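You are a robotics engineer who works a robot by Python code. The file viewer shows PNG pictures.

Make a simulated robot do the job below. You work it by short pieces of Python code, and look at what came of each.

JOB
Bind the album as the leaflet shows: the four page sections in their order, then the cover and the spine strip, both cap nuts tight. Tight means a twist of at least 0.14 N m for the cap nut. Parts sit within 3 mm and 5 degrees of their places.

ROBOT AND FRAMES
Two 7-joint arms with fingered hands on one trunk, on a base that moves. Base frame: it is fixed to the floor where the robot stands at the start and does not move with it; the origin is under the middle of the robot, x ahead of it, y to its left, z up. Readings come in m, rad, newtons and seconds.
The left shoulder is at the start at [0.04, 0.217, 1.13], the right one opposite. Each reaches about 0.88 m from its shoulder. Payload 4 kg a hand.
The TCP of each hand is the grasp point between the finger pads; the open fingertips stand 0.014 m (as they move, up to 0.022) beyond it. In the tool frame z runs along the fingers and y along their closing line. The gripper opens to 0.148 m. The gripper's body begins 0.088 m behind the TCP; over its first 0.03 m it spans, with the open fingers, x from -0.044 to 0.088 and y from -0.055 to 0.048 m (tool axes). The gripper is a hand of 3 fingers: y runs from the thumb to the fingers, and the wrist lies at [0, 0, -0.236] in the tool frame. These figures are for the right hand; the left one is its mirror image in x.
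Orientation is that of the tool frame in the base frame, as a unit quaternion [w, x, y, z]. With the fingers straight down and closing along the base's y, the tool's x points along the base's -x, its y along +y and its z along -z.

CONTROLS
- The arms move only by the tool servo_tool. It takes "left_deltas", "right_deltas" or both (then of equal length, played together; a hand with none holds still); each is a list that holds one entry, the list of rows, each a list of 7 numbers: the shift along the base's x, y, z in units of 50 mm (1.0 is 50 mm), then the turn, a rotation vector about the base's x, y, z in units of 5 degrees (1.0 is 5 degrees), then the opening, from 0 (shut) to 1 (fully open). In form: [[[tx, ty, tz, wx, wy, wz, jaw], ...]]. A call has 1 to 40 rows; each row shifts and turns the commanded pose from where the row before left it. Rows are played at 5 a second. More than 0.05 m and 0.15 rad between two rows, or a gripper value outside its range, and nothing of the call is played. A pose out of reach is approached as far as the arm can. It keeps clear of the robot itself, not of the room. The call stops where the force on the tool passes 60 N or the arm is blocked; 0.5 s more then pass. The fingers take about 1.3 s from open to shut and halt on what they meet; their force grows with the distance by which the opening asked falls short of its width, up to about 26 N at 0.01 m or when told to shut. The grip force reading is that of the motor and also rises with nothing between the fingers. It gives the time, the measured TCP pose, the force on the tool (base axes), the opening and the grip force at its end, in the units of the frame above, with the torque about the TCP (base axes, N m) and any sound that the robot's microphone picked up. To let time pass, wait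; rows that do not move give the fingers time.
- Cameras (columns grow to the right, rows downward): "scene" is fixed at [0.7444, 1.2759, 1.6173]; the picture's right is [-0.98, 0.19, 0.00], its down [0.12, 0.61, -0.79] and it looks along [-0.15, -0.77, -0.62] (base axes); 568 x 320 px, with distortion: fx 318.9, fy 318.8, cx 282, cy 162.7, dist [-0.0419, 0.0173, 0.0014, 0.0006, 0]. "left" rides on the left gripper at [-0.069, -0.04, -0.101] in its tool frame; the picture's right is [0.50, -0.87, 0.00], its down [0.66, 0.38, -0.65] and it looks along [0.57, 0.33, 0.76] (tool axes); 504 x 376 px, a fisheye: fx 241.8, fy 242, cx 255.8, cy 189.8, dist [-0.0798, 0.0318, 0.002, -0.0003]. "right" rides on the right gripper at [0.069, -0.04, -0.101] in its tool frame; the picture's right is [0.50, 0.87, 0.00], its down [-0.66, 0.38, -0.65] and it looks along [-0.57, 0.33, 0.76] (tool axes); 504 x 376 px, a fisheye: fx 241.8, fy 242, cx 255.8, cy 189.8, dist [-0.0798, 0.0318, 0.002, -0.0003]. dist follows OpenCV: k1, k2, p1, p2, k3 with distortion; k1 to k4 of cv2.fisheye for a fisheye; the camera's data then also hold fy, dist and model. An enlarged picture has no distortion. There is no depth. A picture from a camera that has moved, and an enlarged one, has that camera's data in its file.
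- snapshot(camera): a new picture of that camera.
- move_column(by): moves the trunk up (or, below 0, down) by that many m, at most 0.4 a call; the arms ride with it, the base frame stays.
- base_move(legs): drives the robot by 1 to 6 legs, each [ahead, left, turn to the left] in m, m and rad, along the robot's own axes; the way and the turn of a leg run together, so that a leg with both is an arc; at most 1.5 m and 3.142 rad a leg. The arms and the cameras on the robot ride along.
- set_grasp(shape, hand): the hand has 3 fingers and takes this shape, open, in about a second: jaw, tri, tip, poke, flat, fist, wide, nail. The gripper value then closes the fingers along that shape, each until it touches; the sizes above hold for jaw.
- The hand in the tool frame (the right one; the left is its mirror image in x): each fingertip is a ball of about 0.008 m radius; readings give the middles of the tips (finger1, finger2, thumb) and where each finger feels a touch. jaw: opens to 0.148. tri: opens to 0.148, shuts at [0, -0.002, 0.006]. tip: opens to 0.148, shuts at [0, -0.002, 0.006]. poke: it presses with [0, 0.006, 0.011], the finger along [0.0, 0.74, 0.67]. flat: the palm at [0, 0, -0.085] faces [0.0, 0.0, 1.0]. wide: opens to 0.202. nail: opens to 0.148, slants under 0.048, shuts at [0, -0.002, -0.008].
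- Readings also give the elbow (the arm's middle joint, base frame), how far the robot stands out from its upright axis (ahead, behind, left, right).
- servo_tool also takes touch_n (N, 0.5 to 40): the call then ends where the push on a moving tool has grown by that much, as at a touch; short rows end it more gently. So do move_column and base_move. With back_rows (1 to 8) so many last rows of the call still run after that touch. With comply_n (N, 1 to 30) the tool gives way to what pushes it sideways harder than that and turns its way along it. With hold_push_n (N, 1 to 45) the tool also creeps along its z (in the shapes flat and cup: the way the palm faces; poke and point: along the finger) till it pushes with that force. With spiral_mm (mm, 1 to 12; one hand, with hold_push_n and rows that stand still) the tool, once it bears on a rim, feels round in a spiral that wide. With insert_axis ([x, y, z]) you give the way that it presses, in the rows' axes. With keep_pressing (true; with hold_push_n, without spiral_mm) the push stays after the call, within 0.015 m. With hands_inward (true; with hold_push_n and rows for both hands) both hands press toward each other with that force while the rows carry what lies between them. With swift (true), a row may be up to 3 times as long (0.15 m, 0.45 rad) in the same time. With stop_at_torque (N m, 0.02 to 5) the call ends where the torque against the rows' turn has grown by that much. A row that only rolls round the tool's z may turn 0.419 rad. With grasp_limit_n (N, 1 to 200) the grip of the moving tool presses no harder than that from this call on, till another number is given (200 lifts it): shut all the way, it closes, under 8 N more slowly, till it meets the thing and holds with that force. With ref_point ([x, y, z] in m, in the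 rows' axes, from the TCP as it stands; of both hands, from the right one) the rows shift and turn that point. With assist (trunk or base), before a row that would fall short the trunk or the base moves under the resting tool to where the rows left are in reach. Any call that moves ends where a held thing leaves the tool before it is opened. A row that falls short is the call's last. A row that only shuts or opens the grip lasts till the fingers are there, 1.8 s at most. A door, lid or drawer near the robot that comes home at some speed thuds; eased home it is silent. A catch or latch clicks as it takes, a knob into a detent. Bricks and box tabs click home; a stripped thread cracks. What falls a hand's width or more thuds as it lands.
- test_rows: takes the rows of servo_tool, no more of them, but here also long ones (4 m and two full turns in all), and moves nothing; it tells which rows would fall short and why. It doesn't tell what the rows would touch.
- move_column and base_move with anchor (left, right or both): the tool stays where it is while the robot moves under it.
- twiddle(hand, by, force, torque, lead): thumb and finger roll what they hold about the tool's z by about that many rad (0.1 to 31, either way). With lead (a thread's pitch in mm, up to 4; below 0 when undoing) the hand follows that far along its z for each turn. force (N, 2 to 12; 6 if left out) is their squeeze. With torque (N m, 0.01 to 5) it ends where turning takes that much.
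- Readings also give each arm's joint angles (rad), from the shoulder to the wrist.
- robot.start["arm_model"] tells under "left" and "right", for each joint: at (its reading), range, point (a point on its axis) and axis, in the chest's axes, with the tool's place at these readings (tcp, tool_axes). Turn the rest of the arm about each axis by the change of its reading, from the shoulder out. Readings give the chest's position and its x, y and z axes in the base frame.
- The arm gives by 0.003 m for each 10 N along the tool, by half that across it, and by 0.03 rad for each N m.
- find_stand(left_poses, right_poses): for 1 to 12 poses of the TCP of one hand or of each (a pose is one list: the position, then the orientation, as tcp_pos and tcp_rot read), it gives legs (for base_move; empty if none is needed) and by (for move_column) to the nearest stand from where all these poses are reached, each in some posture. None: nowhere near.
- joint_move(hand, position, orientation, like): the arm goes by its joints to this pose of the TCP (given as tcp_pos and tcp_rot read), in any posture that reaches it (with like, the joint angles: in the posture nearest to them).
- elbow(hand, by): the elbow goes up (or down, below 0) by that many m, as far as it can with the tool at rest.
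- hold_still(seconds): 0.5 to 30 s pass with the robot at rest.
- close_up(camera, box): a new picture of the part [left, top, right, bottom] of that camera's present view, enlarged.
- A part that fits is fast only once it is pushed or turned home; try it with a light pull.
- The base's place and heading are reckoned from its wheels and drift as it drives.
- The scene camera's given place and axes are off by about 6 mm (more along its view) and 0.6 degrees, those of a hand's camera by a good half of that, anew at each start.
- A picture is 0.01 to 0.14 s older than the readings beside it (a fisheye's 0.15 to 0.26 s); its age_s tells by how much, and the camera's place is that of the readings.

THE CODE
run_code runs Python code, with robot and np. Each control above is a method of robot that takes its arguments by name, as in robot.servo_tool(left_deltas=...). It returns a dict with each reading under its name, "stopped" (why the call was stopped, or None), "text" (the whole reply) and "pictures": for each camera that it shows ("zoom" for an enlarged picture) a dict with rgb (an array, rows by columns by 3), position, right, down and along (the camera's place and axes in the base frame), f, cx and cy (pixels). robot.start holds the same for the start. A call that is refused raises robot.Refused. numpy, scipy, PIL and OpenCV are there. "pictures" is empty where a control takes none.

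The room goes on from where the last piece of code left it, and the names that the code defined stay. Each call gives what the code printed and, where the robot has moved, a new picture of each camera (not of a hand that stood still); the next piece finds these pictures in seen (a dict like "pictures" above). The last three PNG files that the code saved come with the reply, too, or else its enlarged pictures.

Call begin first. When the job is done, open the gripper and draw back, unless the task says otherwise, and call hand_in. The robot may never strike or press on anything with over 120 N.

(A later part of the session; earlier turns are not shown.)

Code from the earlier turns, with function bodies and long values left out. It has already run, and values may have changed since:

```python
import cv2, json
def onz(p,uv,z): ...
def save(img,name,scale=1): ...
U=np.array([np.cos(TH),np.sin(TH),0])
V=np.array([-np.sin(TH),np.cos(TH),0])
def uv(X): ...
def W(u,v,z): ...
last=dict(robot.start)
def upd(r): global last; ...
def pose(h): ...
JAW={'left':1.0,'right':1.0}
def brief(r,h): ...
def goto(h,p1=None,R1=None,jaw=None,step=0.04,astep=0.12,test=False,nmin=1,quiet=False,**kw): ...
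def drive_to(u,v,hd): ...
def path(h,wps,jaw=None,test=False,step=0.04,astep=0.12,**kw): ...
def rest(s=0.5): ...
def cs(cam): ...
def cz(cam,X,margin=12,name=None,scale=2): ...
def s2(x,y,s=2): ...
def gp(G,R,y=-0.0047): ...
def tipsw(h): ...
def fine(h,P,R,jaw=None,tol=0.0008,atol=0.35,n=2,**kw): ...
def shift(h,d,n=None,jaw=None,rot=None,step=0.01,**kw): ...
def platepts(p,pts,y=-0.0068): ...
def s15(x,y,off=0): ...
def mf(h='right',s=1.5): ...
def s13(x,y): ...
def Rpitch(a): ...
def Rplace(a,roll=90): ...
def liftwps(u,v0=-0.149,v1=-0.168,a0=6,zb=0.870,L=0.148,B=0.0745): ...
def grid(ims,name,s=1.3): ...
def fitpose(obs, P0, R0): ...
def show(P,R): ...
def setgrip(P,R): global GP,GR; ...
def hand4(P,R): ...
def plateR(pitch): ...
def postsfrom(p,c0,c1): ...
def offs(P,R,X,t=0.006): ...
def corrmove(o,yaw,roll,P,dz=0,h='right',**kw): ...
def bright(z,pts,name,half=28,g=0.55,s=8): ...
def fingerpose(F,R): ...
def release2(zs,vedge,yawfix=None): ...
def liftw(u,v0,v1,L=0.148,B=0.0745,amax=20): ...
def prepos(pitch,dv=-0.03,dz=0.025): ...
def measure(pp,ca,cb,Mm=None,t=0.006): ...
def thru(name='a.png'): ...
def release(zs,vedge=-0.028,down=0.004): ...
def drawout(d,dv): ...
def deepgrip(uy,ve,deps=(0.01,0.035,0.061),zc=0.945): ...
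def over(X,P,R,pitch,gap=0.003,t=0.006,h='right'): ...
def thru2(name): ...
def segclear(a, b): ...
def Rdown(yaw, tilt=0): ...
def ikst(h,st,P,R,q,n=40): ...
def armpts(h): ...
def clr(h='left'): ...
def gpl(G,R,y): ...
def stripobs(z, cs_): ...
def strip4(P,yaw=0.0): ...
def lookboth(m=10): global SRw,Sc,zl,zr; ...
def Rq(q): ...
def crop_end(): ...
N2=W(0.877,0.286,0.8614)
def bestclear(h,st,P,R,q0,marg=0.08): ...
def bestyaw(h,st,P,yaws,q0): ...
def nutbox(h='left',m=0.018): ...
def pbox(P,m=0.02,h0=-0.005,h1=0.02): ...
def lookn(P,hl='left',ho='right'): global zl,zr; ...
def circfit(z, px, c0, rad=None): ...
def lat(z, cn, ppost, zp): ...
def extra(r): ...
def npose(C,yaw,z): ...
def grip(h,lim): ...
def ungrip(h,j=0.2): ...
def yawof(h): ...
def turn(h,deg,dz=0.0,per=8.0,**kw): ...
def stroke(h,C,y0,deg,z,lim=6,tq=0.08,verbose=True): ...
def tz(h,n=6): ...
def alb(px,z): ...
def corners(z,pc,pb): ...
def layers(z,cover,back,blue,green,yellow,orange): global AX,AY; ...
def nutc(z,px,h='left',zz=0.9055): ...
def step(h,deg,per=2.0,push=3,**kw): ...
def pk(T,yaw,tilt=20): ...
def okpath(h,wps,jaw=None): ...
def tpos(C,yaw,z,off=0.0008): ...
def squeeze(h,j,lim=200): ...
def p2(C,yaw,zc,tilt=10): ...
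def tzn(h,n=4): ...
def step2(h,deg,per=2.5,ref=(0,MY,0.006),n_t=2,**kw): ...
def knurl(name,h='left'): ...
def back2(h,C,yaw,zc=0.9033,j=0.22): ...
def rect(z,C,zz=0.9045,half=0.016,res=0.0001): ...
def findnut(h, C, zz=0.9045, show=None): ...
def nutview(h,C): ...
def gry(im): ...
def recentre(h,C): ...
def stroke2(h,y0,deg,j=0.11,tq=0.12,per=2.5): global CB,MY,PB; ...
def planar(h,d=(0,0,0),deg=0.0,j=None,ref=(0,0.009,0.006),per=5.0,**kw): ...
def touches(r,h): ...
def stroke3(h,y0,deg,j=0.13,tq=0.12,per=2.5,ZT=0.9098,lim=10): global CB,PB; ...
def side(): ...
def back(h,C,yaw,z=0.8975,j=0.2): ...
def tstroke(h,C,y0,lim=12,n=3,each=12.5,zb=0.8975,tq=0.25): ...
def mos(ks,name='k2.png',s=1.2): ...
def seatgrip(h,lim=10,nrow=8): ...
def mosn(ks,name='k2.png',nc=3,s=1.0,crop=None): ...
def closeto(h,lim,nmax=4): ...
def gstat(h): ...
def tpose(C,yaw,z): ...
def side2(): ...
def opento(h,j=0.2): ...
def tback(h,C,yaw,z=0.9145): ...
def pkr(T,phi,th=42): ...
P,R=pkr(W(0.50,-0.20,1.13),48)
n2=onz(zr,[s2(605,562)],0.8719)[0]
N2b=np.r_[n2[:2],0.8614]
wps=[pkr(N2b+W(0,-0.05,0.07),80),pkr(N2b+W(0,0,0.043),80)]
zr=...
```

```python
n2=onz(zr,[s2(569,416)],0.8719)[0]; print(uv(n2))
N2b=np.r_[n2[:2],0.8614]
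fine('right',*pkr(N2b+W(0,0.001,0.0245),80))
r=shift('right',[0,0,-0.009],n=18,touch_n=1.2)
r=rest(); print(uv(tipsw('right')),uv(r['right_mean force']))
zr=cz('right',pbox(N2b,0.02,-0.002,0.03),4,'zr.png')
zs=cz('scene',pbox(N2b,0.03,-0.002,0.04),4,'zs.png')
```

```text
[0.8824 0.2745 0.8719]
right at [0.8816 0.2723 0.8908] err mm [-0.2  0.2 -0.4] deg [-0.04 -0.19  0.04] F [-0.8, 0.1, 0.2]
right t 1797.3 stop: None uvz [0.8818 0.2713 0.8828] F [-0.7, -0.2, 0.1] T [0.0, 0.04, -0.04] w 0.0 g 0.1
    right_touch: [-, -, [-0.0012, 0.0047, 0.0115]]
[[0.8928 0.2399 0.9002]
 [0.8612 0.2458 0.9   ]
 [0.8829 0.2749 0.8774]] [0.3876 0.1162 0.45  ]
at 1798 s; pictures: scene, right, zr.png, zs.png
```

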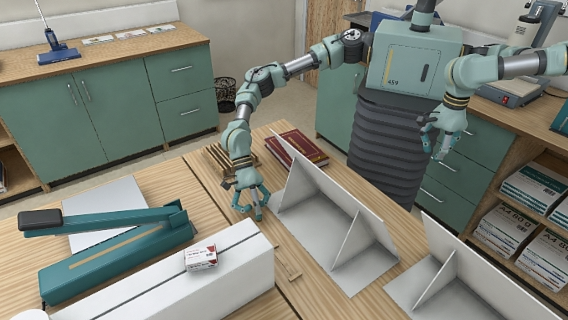

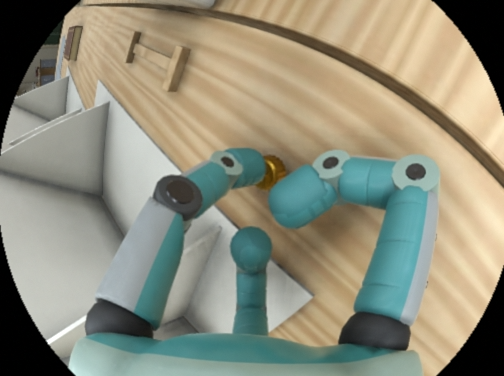

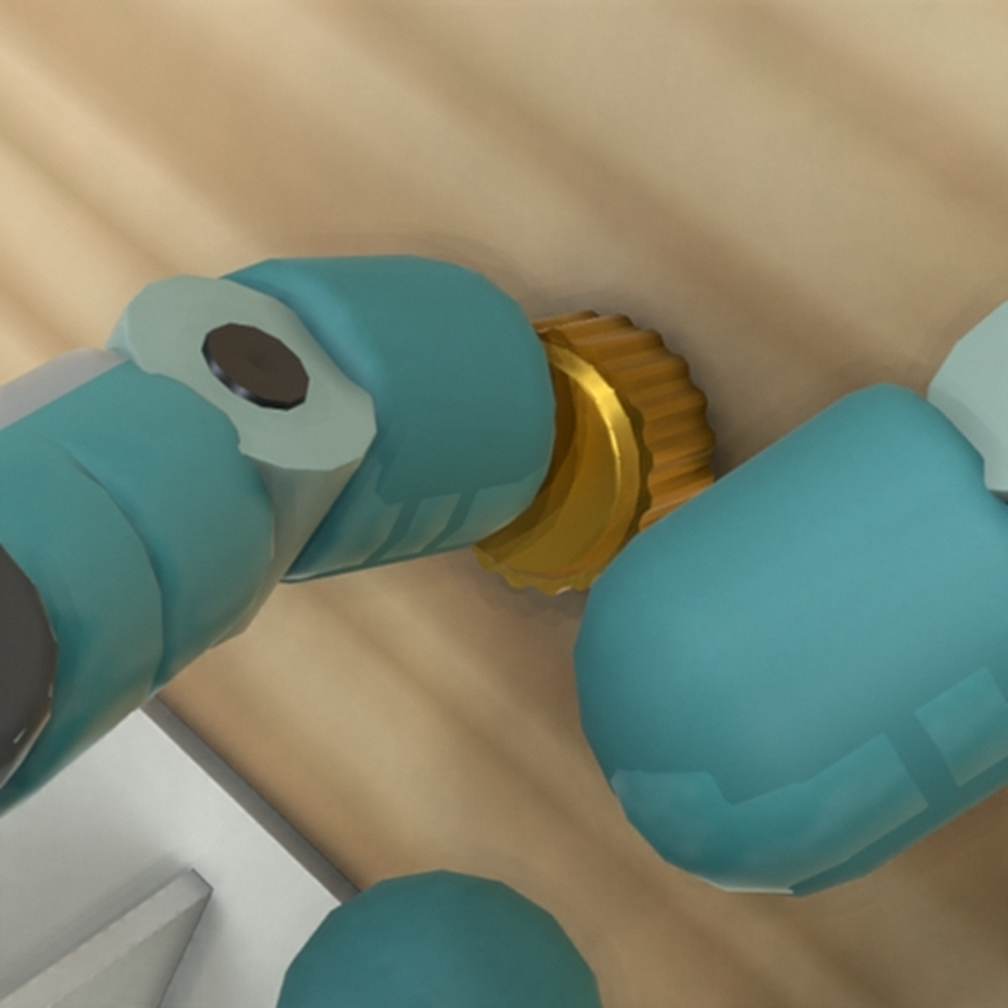

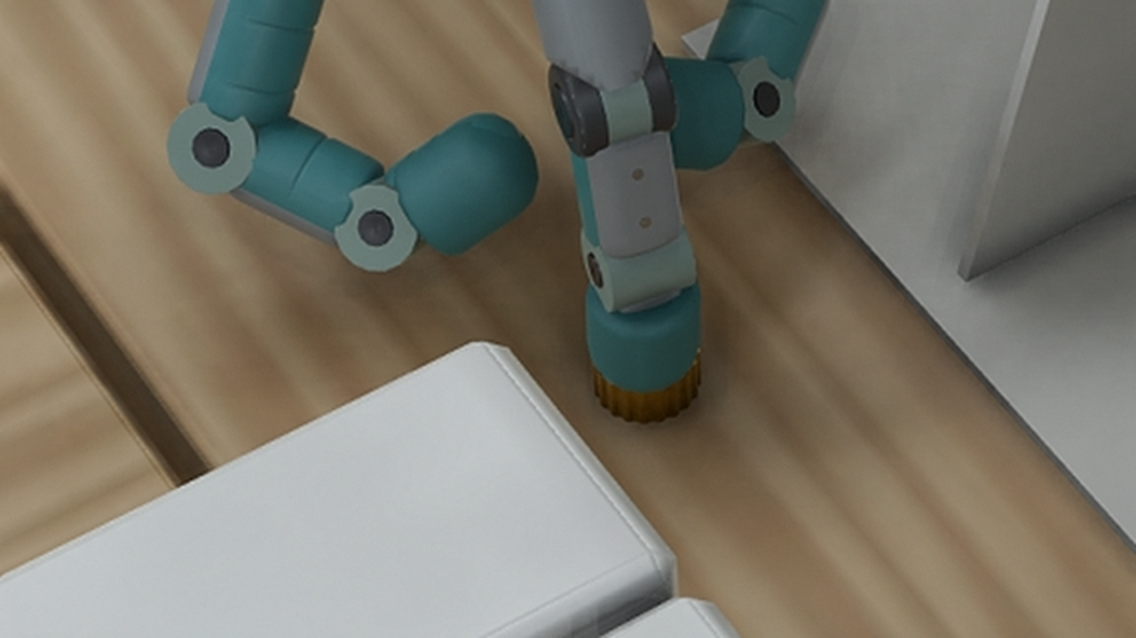

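```python
def dragr(d,n,f=2.0):
    rows=[[0,0,0,0,0,0,0.0]]*3+[[*map(float,np.array(d)/n/0.05),0,0,0,0.0]]*n
    r=upd(robot.servo_tool(right_deltas=[rows],hold_push_n=f)); brief(r,'right'); print(extra(r),touches(r,'right'))
    T=tipsw('right')[2]; print('tip',uv(T)); return T
T=dragr(-0.02*V,8)
Tb=np.r_[T[:2],0.8614]
zr=cz('right',pbox(Tb,0.02,-0.002,0.03),4,'zr.png')
zs=cz('scene',pbox(Tb,0.03,-0.002,0.04),4,'zs.png')
```

```text
right t 1800.4 stop: None uvz [0.8826 0.2528 0.8822] F [-0.4, 0.2, 3.3] T [0.0, 0.02, -0.01] w 0.0 g 0.1
["right joints allow a turn about the tool's z of: [4.189, -1.745]"] [None, None, [-1.6, 1.5, 14.8]]
tip [0.8838 0.2564 0.8768]
at 1800 s; pictures: scene, right, zr.png, zs.png
```

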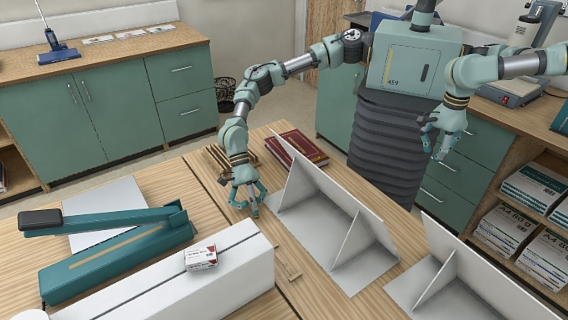

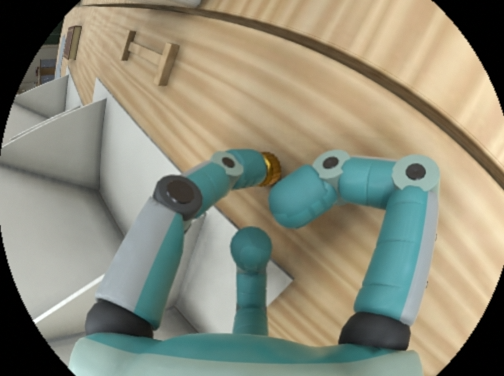

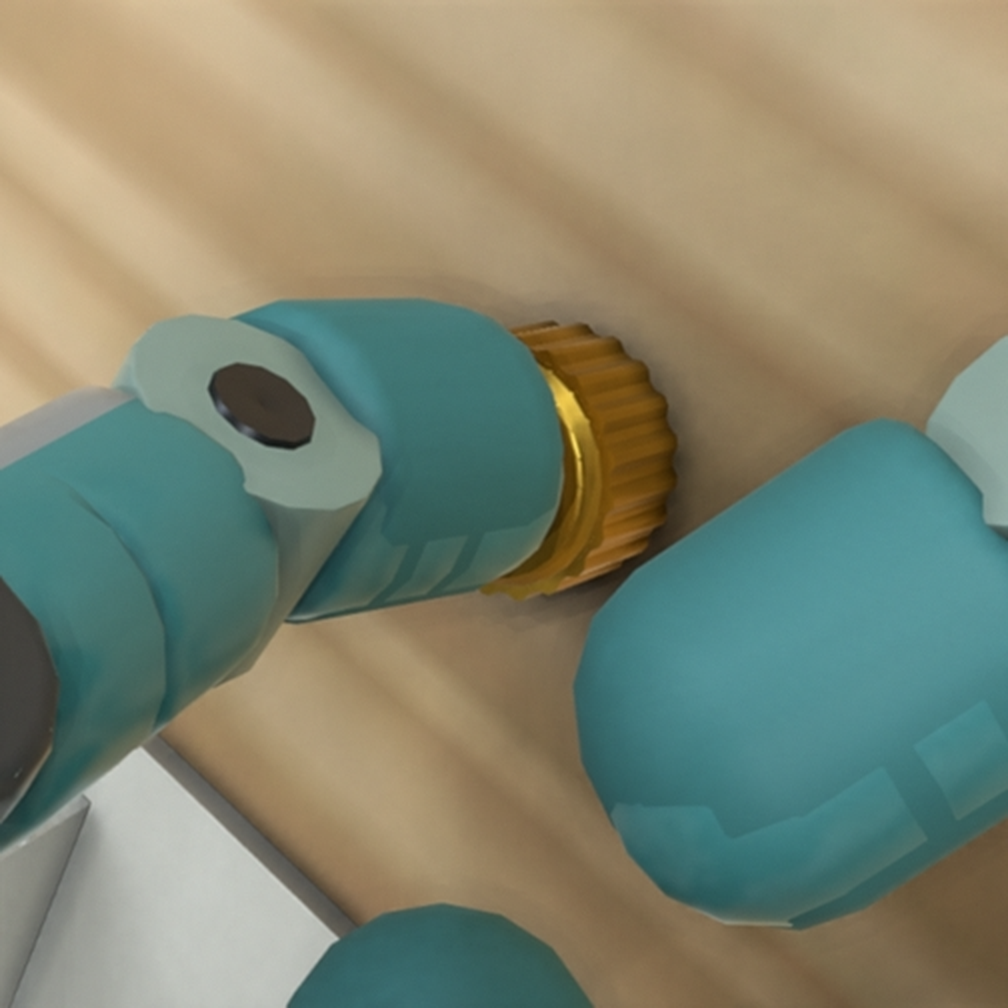

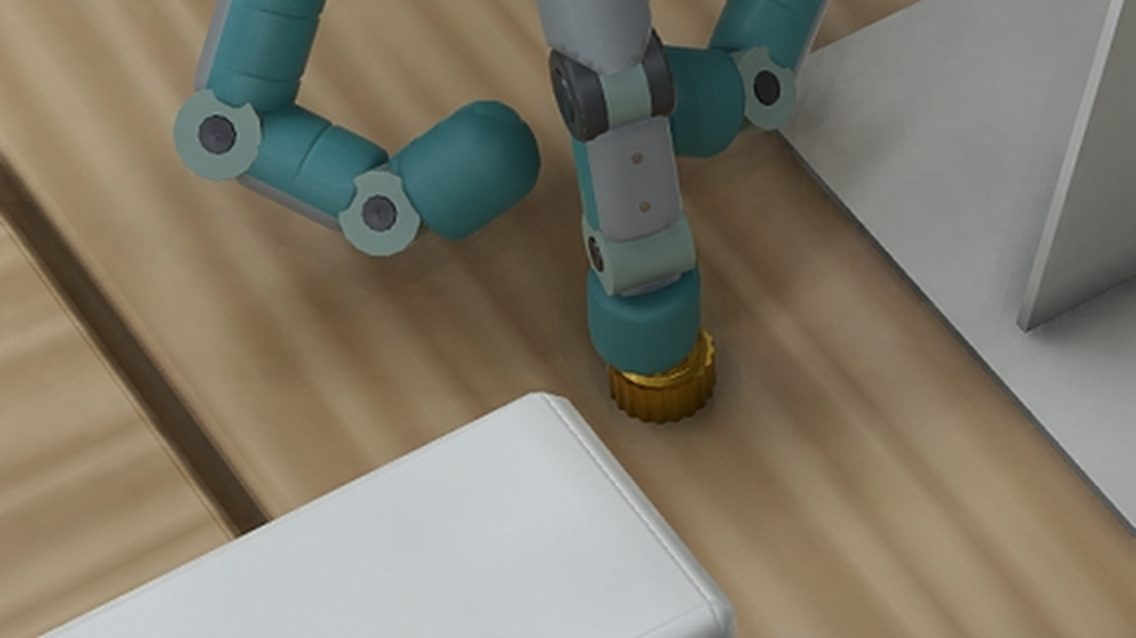

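```python
def findnut(guess,name='zr.png'):
    z=cz('right',pbox(guess,0.022,-0.002,0.012),4,None); im=z['rgb']; hsv=cv2.cvtColor(np.ascontiguousarray(im).astype(np.uint8),cv2.COLOR_RGB2HSV)
    m=((hsv[...,1]>150)&(hsv[...,0]>10)&(hsv[...,0]<35)).astype(np.uint8); m=cv2.morphologyEx(m,cv2.MORPH_CLOSE,np.ones((7,7),np.uint8))
    cs_,_=cv2.findContours(m,cv2.RETR_EXTERNAL,cv2.CHAIN_APPROX_NONE); c=cv2.convexHull(max(cs_,key=cv2.contourArea)); M=cv2.moments(c); px=(M['m10']/M['m00'],M['m01']/M['m00'])
    X=onz(z,[px],0.8664)[0]; im2=np.ascontiguousarray(im).astype(np.uint8).copy(); cv2.polylines(im2,[c],True,(255,0,0),1); 
    if name: save(im2,name,1.5)
    X[2]=0.8614; print('nut at',uv(X)); return X
def hoverr(N,h=0.05,back=0.008):
    p,R=pose('right'); r=goto('right',p+W(0,0,0.012),R,step=0.004,quiet=True)
    return fine('right',*pkr(N+W(0,back,h),80),n=1)
hoverr(Tb+0.004*V,0.046,0.004)
N2b=findnut(Tb+0.004*V)
```

```text
right at [0.8814 0.2609 0.9129] err mm [-1.9 -0.2  0.2] deg [ 0.24  0.38 -0.34] F [0.3, 0.1, -0.2]
nut at [0.8844 0.2607 0.8614]
at 1804 s; pictures: scene, right, zr.png
```

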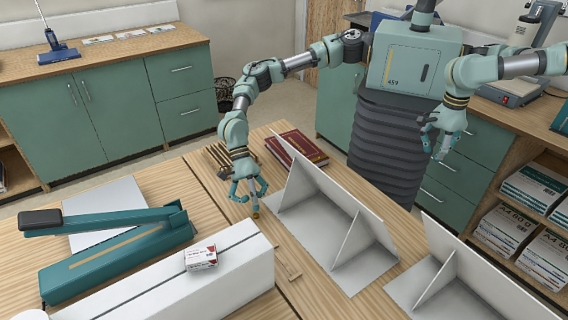

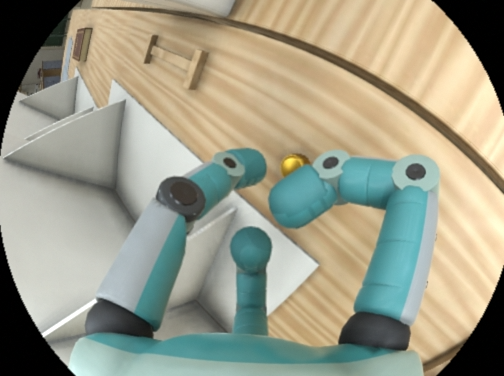

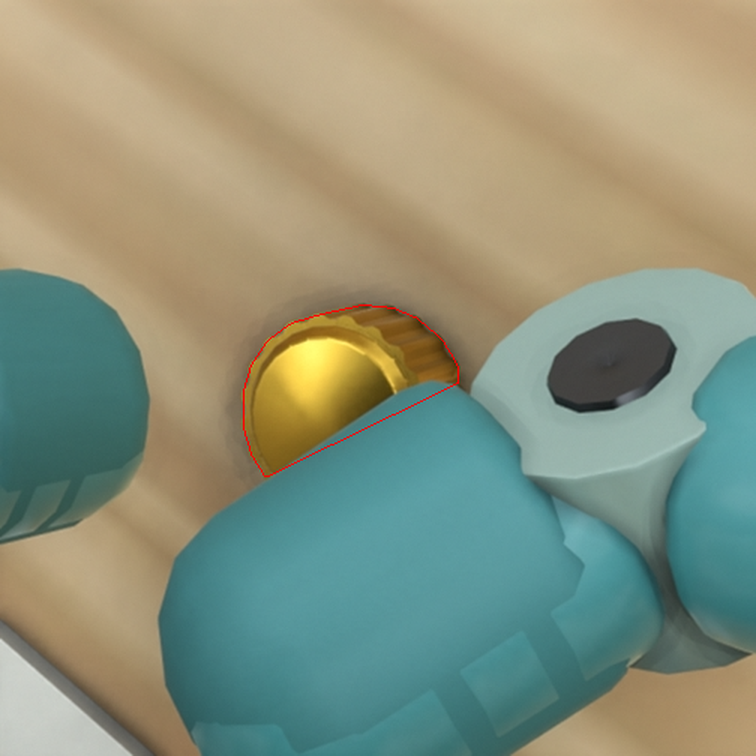

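```python
fine('right',*pkr(N2b+W(0,-0.014,0.043),80),n=1)
N2b=findnut(N2b,None)
def dragstep(N,d,off=0.003,f=1.5):
    dn=np.array(d)/np.linalg.norm(d)
    fine('right',*pkr(N-off*dn+W(0,0,0.026),80),n=2)
    r=goto('right',*pkr(N-off*dn+W(0,0,0.0165),80),step=0.003,quiet=True)
    T=dragr(d,int(np.ceil(np.linalg.norm(d)/0.005)),f); Tb=np.r_[T[:2],0.8614]
    global zs
    zs=cz('scene',pbox(Tb,0.03,-0.002,0.04),4,'zs.png')
    hoverr(Tb,0.043,-0.012)
    N1=findnut(Tb); print('lag mm',(uv(N1-Tb)*1000).round(1)); return N1
N2b=dragstep(N2b,-0.04*V)
```

```text
right at [0.8848 0.2428 0.9098] err mm [ 1.  -0.5  0.1] deg [-0.09  0.    0.23] F [-0.3, -0.2, -0.3]
nut at [0.8827 0.2562 0.8614]
right at [0.8815 0.2574 0.8931] err mm [-0.6  1.6  0.4] deg [-0.06 -0.27  0.25] F [0.5, 1.3, -0.1]
right t 1813.3 stop: None uvz [0.8816 0.2152 0.8836] F [-0.8, 0.1, -0.6] T [-0.03, -0.01, 0.0] w 0.0 g 0.1
["right joints allow a turn about the tool's z of: [4.712, -1.745]"] [None, None, None]
tip [0.8827 0.2177 0.8794]
right at [0.8831 0.2021 0.9082] err mm [ 1.  -0.3 -1.5] deg [-0.33  0.12  0.12] F [0.5, -0.4, 0.5]
nut at [0.8834 0.2217 0.8614]
lag mm [0.7 4.  0. ]
at 1816 s; pictures: scene, right, zs.png, zr.png
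```

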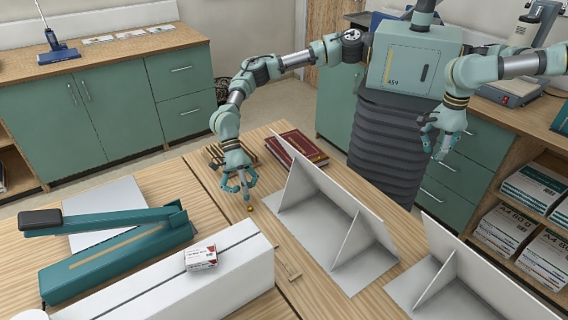

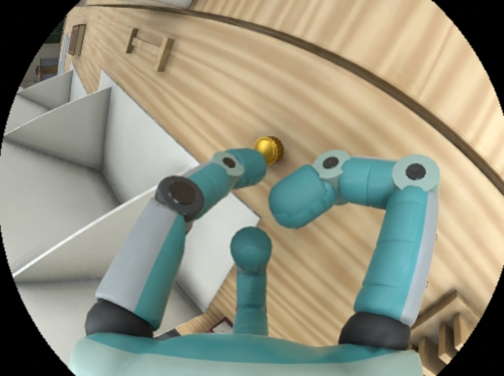

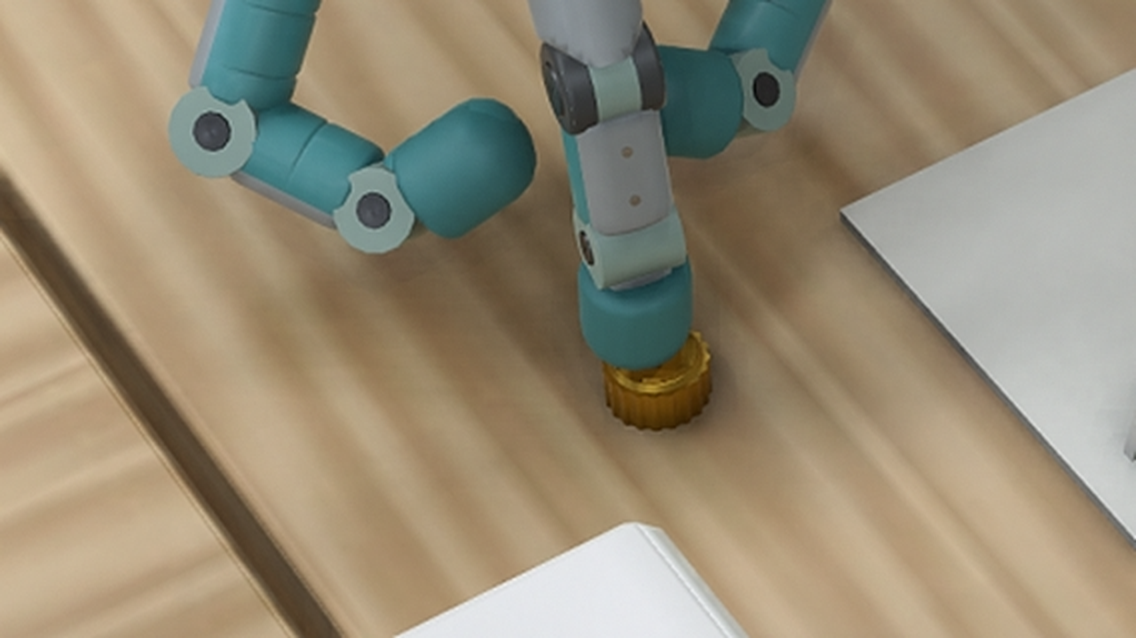

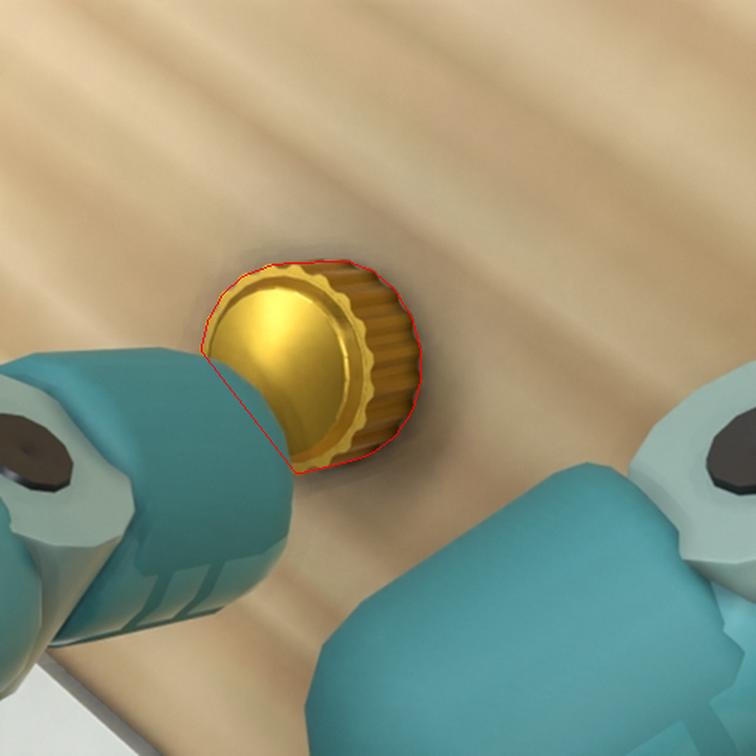

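```python
N2b=dragstep(N2b,-0.04*V)
_pkr=pkr
TH=28
def pkr(T,phi,th=None): return _pkr(T,phi,TH if th is None else th)
fine('right',*pkr(N2b+W(0,-0.005,0.045),80),n=1); clr('right')
N2b=findnut(N2b)
```

```text
right at [0.8843 0.2222 0.8942] err mm [1.5 0.9 1.5] deg [ 0.13 -0.   -0.25] F [-0.7, -0.4, -0.6]
right t 1823.3 stop: None uvz [0.883  0.1802 0.8844] F [0.5, 0.3, 0.7] T [0.03, -0.02, 0.01] w 0.0 g 0.2
["right joints allow a turn about the tool's z of: [4.363, -1.745]"] [None, None, [-2.0, 2.5, 15.0]]
tip [0.883  0.1837 0.8793]
right at [0.8804 0.1663 0.9113] err mm [-2.  -2.   1.6] deg [0.07 0.18 0.31] F [0.5, 0.4, 0.2]
nut at [0.8843 0.1885 0.8614]
lag mm [1.2 4.8 0. ]
right at [0.8856 0.1833 0.9108] err mm [ 1.7  1.8 -1.5] deg [-0.22  0.16  0.1 ] F [0.0, 0.5, -0.4]
elbow [ 0.652 -0.1    1.171] wrist [0.866 0.074 1.119] clear fore 0.156 hand 0.147 upper 0.341
nut at [0.8847 0.1894 0.8614]
at 1829 s; pictures: scene, right, zs.png, zr.png
```

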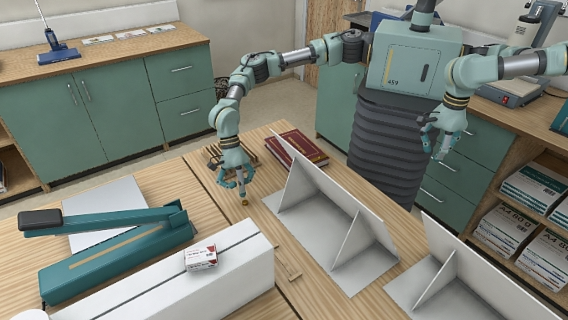

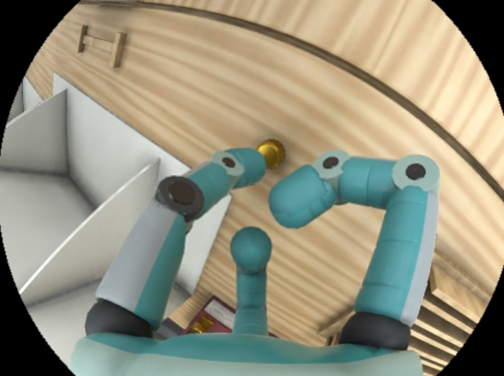

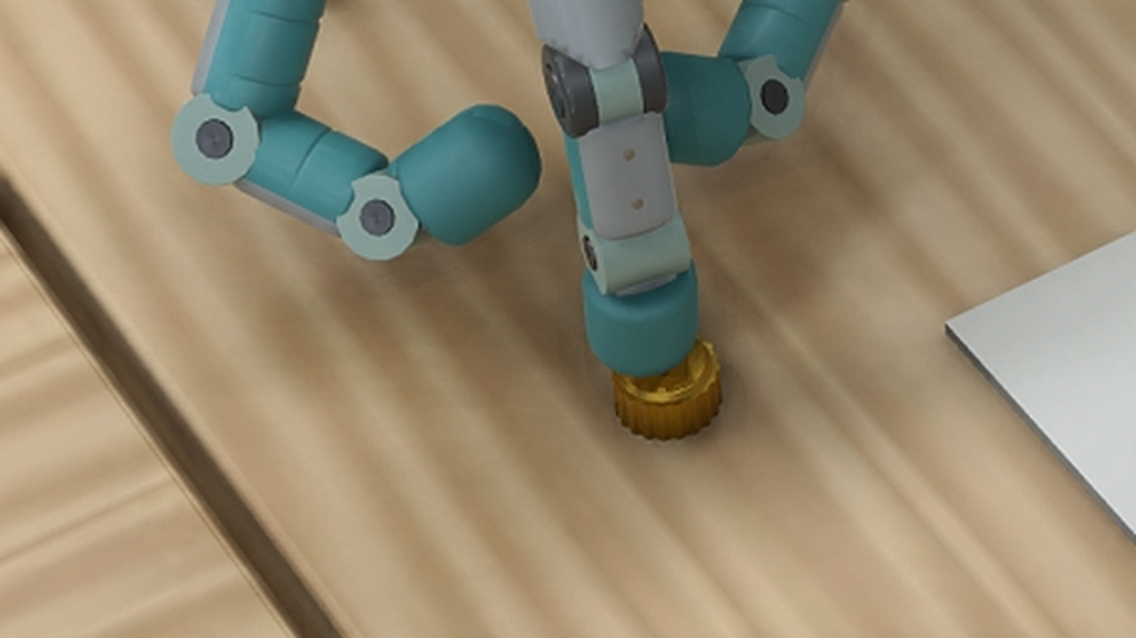

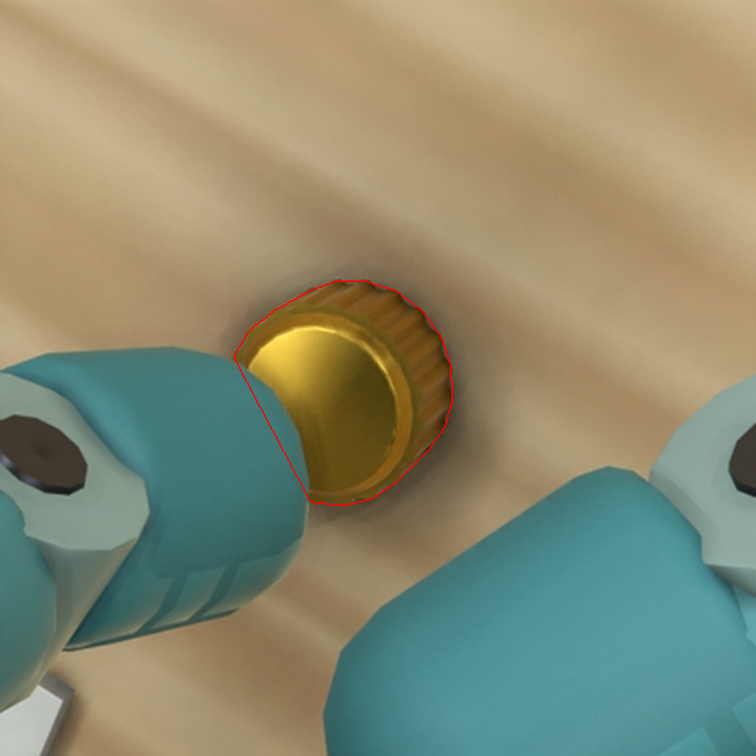

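```python
def hoverr(N,h=0.05,back=0.008):
    p,R=pose('right'); r=goto('right',p+W(0,0,0.012),R,step=0.004,quiet=True)
    return fine('right',*pkr(N+W(0,back,h),80),n=1)
N2b=dragstep(N2b-0.001*U,W(-0.012,-0.045,0),off=0.004)
clr('right')
```

```text
right at [0.8825 0.1919 0.8929] err mm [-1.9  0.6 -0.4] deg [ 0.2   0.04 -0.38] F [-0.6, 0.0, 0.4]
right t 1836.5 stop: None uvz [0.8736 0.1458 0.8838] F [-0.2, 0.4, 0.8] T [0.02, -0.03, 0.03] w 0.0 g 0.0
["right joints allow a turn about the tool's z of: [4.014, -1.745]"] [None, None, [-0.6, 3.7, 12.0]]
tip [0.8744 0.1484 0.879 ]
right at [0.8732 0.1336 0.9111] err mm [-0.9 -0.8  0.8] deg [-0.06 -0.18  0.27] F [0.1, 0.2, -0.5]
nut at [0.8725 0.1431 0.8614]
lag mm [-1.9 -5.3  0. ]
elbow [ 0.633 -0.142  1.174] wrist [0.853 0.024 1.119] clear fore 0.197 hand 0.177 upper 0.385
at 1840 s; pictures: scene, right, zs.png, zr.png
```

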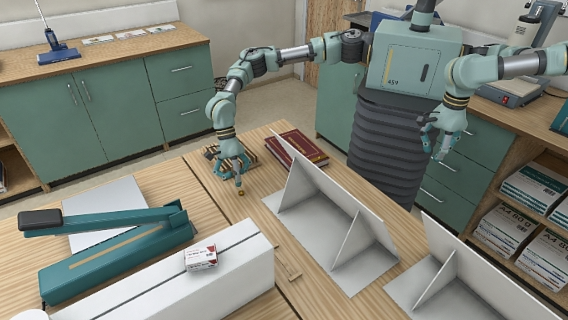

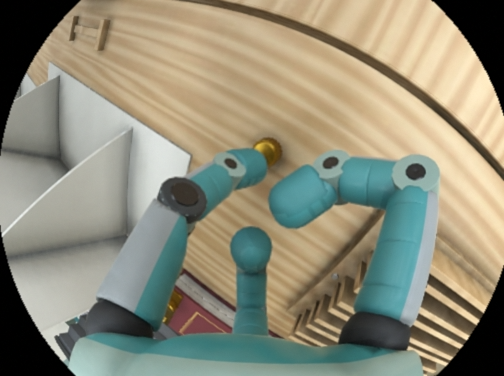

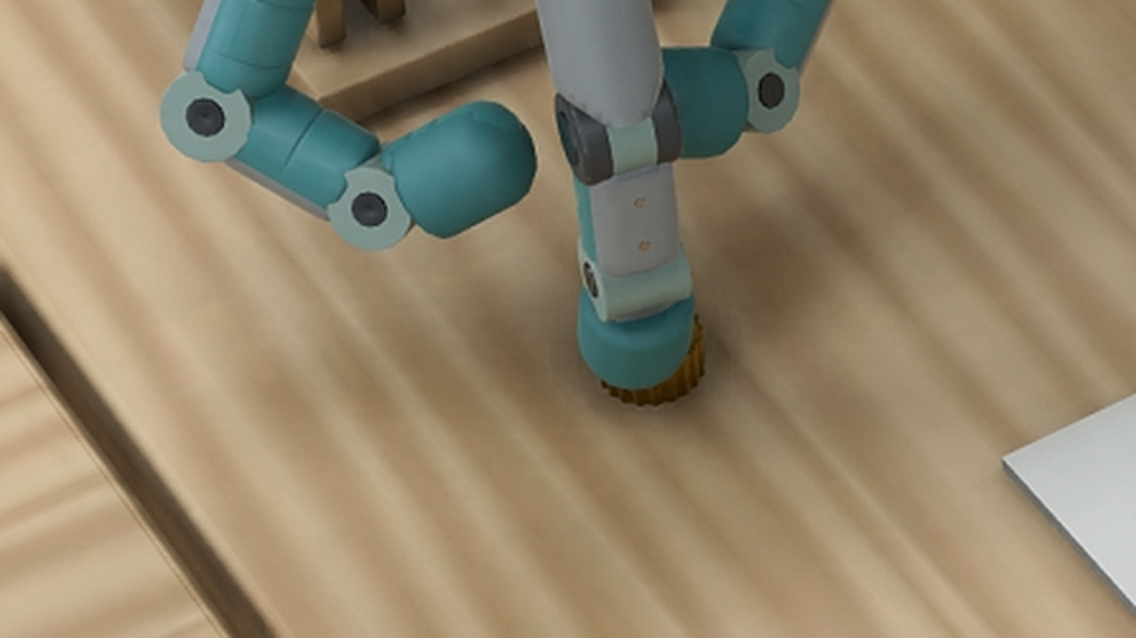

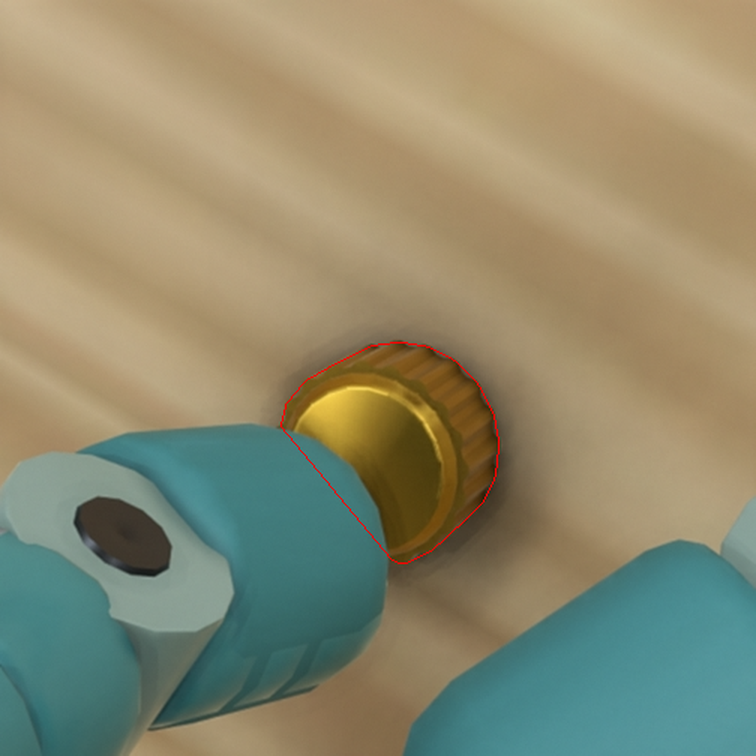

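```python
r=goto('right',*pkr(N2b+W(0,-0.02,0.12),80),step=0.02)
if not r['stopped']:
    r=upd(robot.set_grasp(shape='nail',hand='right')); JAW['right']=1.0
    opento('right',0.23); print(last['right_fingertips'],last['right_width'])
    st=(*uv([*last['robot x, y, heading'][:2],0])[:2],np.degrees(last['robot x, y, heading'][2])-23.3,last['chest position'][2]); print(st)
    for zz in (0.95,0.868):
        q,e,m,pw=ikst('right',st,np.r_[N2b[:2],zz],Rdown(260),np.array(last['right_joint angles']),60); print(e,m,pw[3].round(3),segclear(pw[3],pw[5]))
    wps=[npose(N2b-0.02*V,260,0.96),npose(N2b,260,0.92)]
    if okpath('right',wps):
        r=path('right',wps,step=0.02,astep=0.08); fine('right',*wps[-1]); clr('right')
        zr=cz('right',pbox(N2b,0.025,-0.002,0.03),4,'zr.png')
```

```text
right t 1841.0 stop: None uvz [0.8724 0.1197 0.987 ] F [-0.2, 0.5, -0.2] T [0.03, -0.01, 0.0] w 0.0 g 0.2
[[0.0219, 0.0121, -0.008], [-0.021, 0.0121, -0.0074], [0.0, -0.0251, -0.0084]] 0.0329
(np.float64(0.1612662683848334), np.float64(0.19773811135244235), np.float64(32.56338502525526), 1.2253)
2.884022015225118e-14 0.7414200594688329 [ 0.668 -0.041  1.232] 0.12195686260045605
4.447784011189883e-14 0.7880774913622739 [ 0.668 -0.029  1.185] 0.10531647013185425
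right t 1848.2 stop: None uvz [0.8759 0.1441 0.9204] F [0.2, 0.0, 0.5] T [-0.01, -0.01, -0.03] w 0.0331 g 0.0
   q [1.51, 0.88, -1.698, 1.175, -2.044, 1.667, -1.038] elbow [ 0.6668 -0.0485  1.2078]
   off by [0.0036 0.0022 0.0004] 0.3 deg
right at [0.8693 0.1417 0.9198] err mm [-3.  -0.2 -0.2] deg [0.07 0.22 0.14] F [0.4, -0.4, -0.6]
elbow [ 0.67  -0.051  1.205] wrist [0.869 0.14  1.156] clear fore 0.11 hand 0.106 upper 0.298
at 1851 s; pictures: scene, right, zr.png
```

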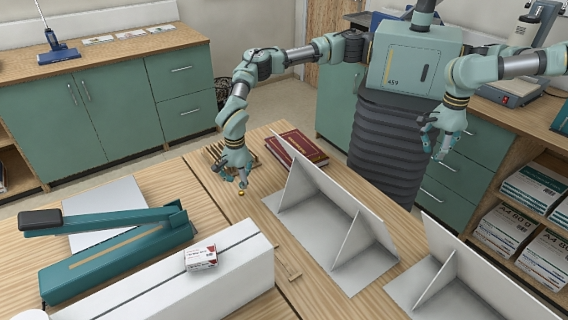

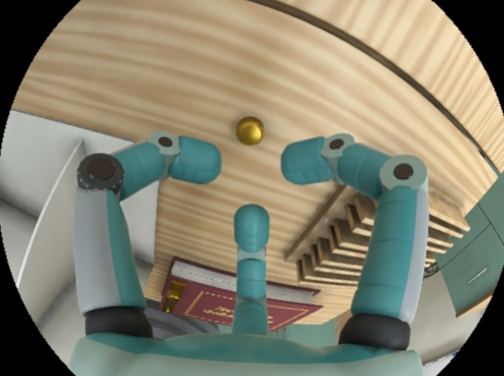

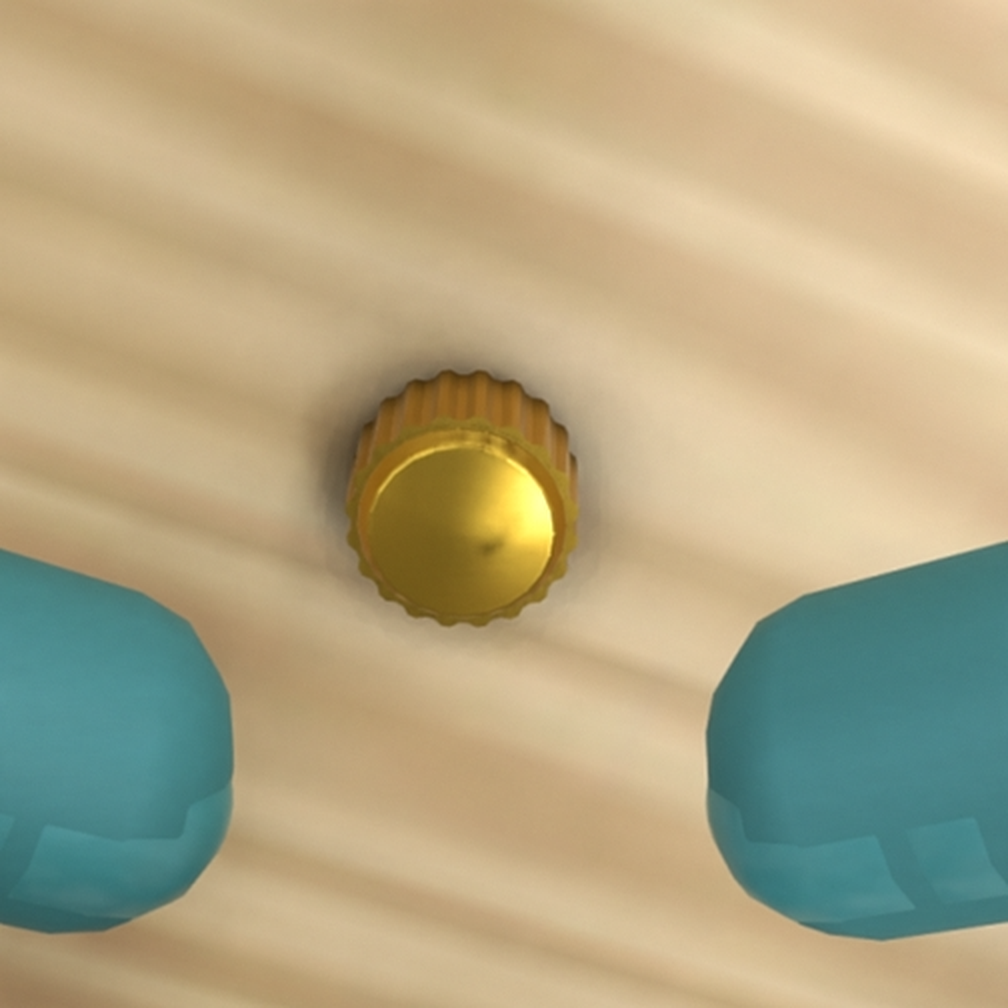

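```python
n2=onz(zr,[s2(462,529)],0.8719)[0]; print(uv(n2)); N2b=np.r_[n2[:2],0.8614]
r=goto('right',*npose(N2b,260,0.89),step=0.01); fine('right',*npose(N2b,260,0.878),n=3); clr('right')
zr=cz('right',pbox(N2b,0.022,-0.002,0.03),4,'zr.png')
zs=cz('scene',pbox(N2b,0.03,-0.002,0.04),4,'zs.png')
```

```text
[0.8714 0.1445 0.8719]
right t 1852.5 stop: None uvz [0.8718 0.1433 0.8891] F [1.3, 0.5, -0.4] T [0.01, 0.01, -0.05] w 0.0331 g 0.0
right at [0.8709 0.1419 0.8781] err mm [-0.3 -1.4  0.1] deg [ 0.16  0.55 -0.2 ] F [0.1, -0.7, -0.2]
elbow [ 0.671 -0.043  1.182] wrist [0.872 0.14  1.114] clear fore 0.107 hand 0.108 upper 0.285
at 1857 s; pictures: scene, right, zr.png, zs.png
```

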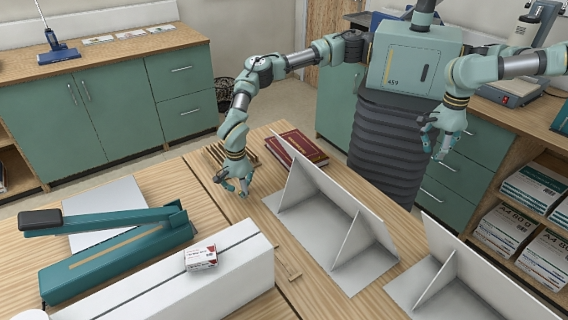

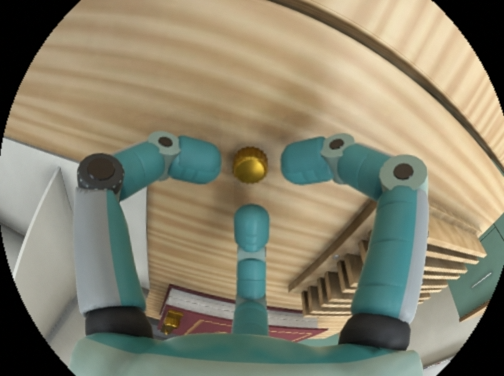

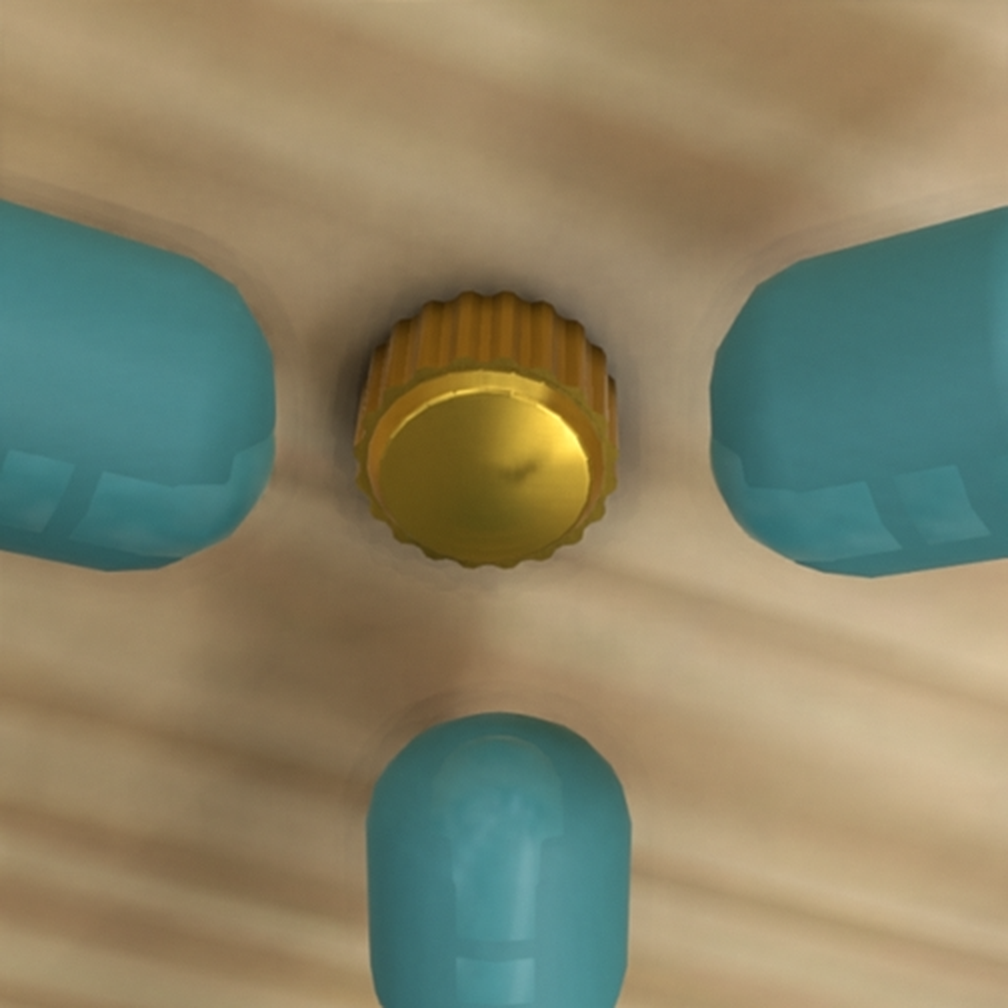

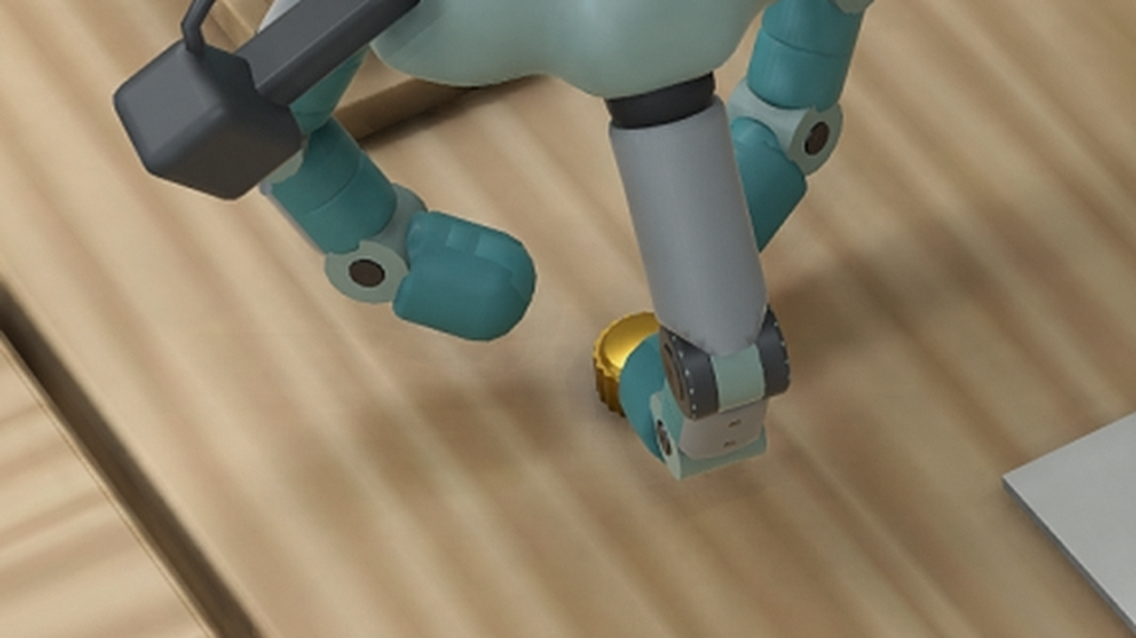

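```python
n2=onz(zr,[s2(483,477)],0.8719)[0]; print(uv(n2)); N2b=np.r_[n2[:2],0.8614]
fine('right',*npose(N2b,260,0.8675),n=2)
r=upd(robot.servo_tool(right_deltas=[[[0,0,0,0,0,0,0.23]]*8],hold_push_n=3)); brief(r,'right'); print(touches(r,'right'))
r=upd(robot.servo_tool(right_deltas=[[[0,0,0,0,0,0,0.0]]*8],hold_push_n=3,grasp_limit_n=5)); JAW['right']=0.0; brief(r,'right'); print(touches(r,'right'),r['right_fingertips'])
z0=cz('right',pbox(N2b,0.022,-0.002,0.03),4,'z0.png'); n2=None
if r['right_width']>0.012:
    r=shift('right',[0,0,0.032],n=4); print(r['right_fingertips'])
    zr=cz('right',pbox(pose('right')[0],0.022,-0.002,0.03),4,'zr.png')
    zs=cz('scene',pbox(pose('right')[0],0.03,-0.03,0.03),4,'zs.png')
```

```text
[0.8737 0.1447 0.8719]
right at [0.8743 0.1448 0.868 ] err mm [0.8 1.2 0.5] deg [-0.4  -0.12  0.14] F [-0.8, -0.5, -1.3]
right t 1862.1 stop: None uvz [0.8729 0.1437 0.8599] F [-0.2, 0.2, 3.6] T [-0.03, -0.05, 0.01] w 0.0335 g 0.0
[[17.9, 10.2, -0.7], [-18.0, 7.6, 0.4], [0.1, -24.7, 0.1]]
right t 1863.9 stop: None uvz [0.8743 0.1454 0.8592] F [0.6, 0.3, 2.4] T [0.02, 0.06, 0.0] w 0.0175 g 5.0
[[8.1, 5.3, -7.7], [-9.3, 4.0, -7.6], [0.4, -12.0, -7.0]] [[0.0127, 0.0072, -0.0094], [-0.0127, 0.0084, -0.0092], [0.0001, -0.0167, -0.0091]]
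right t 1865.3 stop: None uvz [0.8729 0.1423 0.8907] F [0.0, -0.2, -0.8] T [0.01, -0.02, 0.02] w 0.0169 g 4.7
    right_touch: [[0.0072, 0.0052, -0.0093], [-0.0078, 0.0046, -0.0089], [-0.0005, -0.0116, -0.0094]]
[[0.0127, 0.0072, -0.0094], [-0.0127, 0.0084, -0.0092], [0.0001, -0.0167, -0.0091]]
at 1865 s; pictures: scene, right, z0.png, zr.png, zs.png
```

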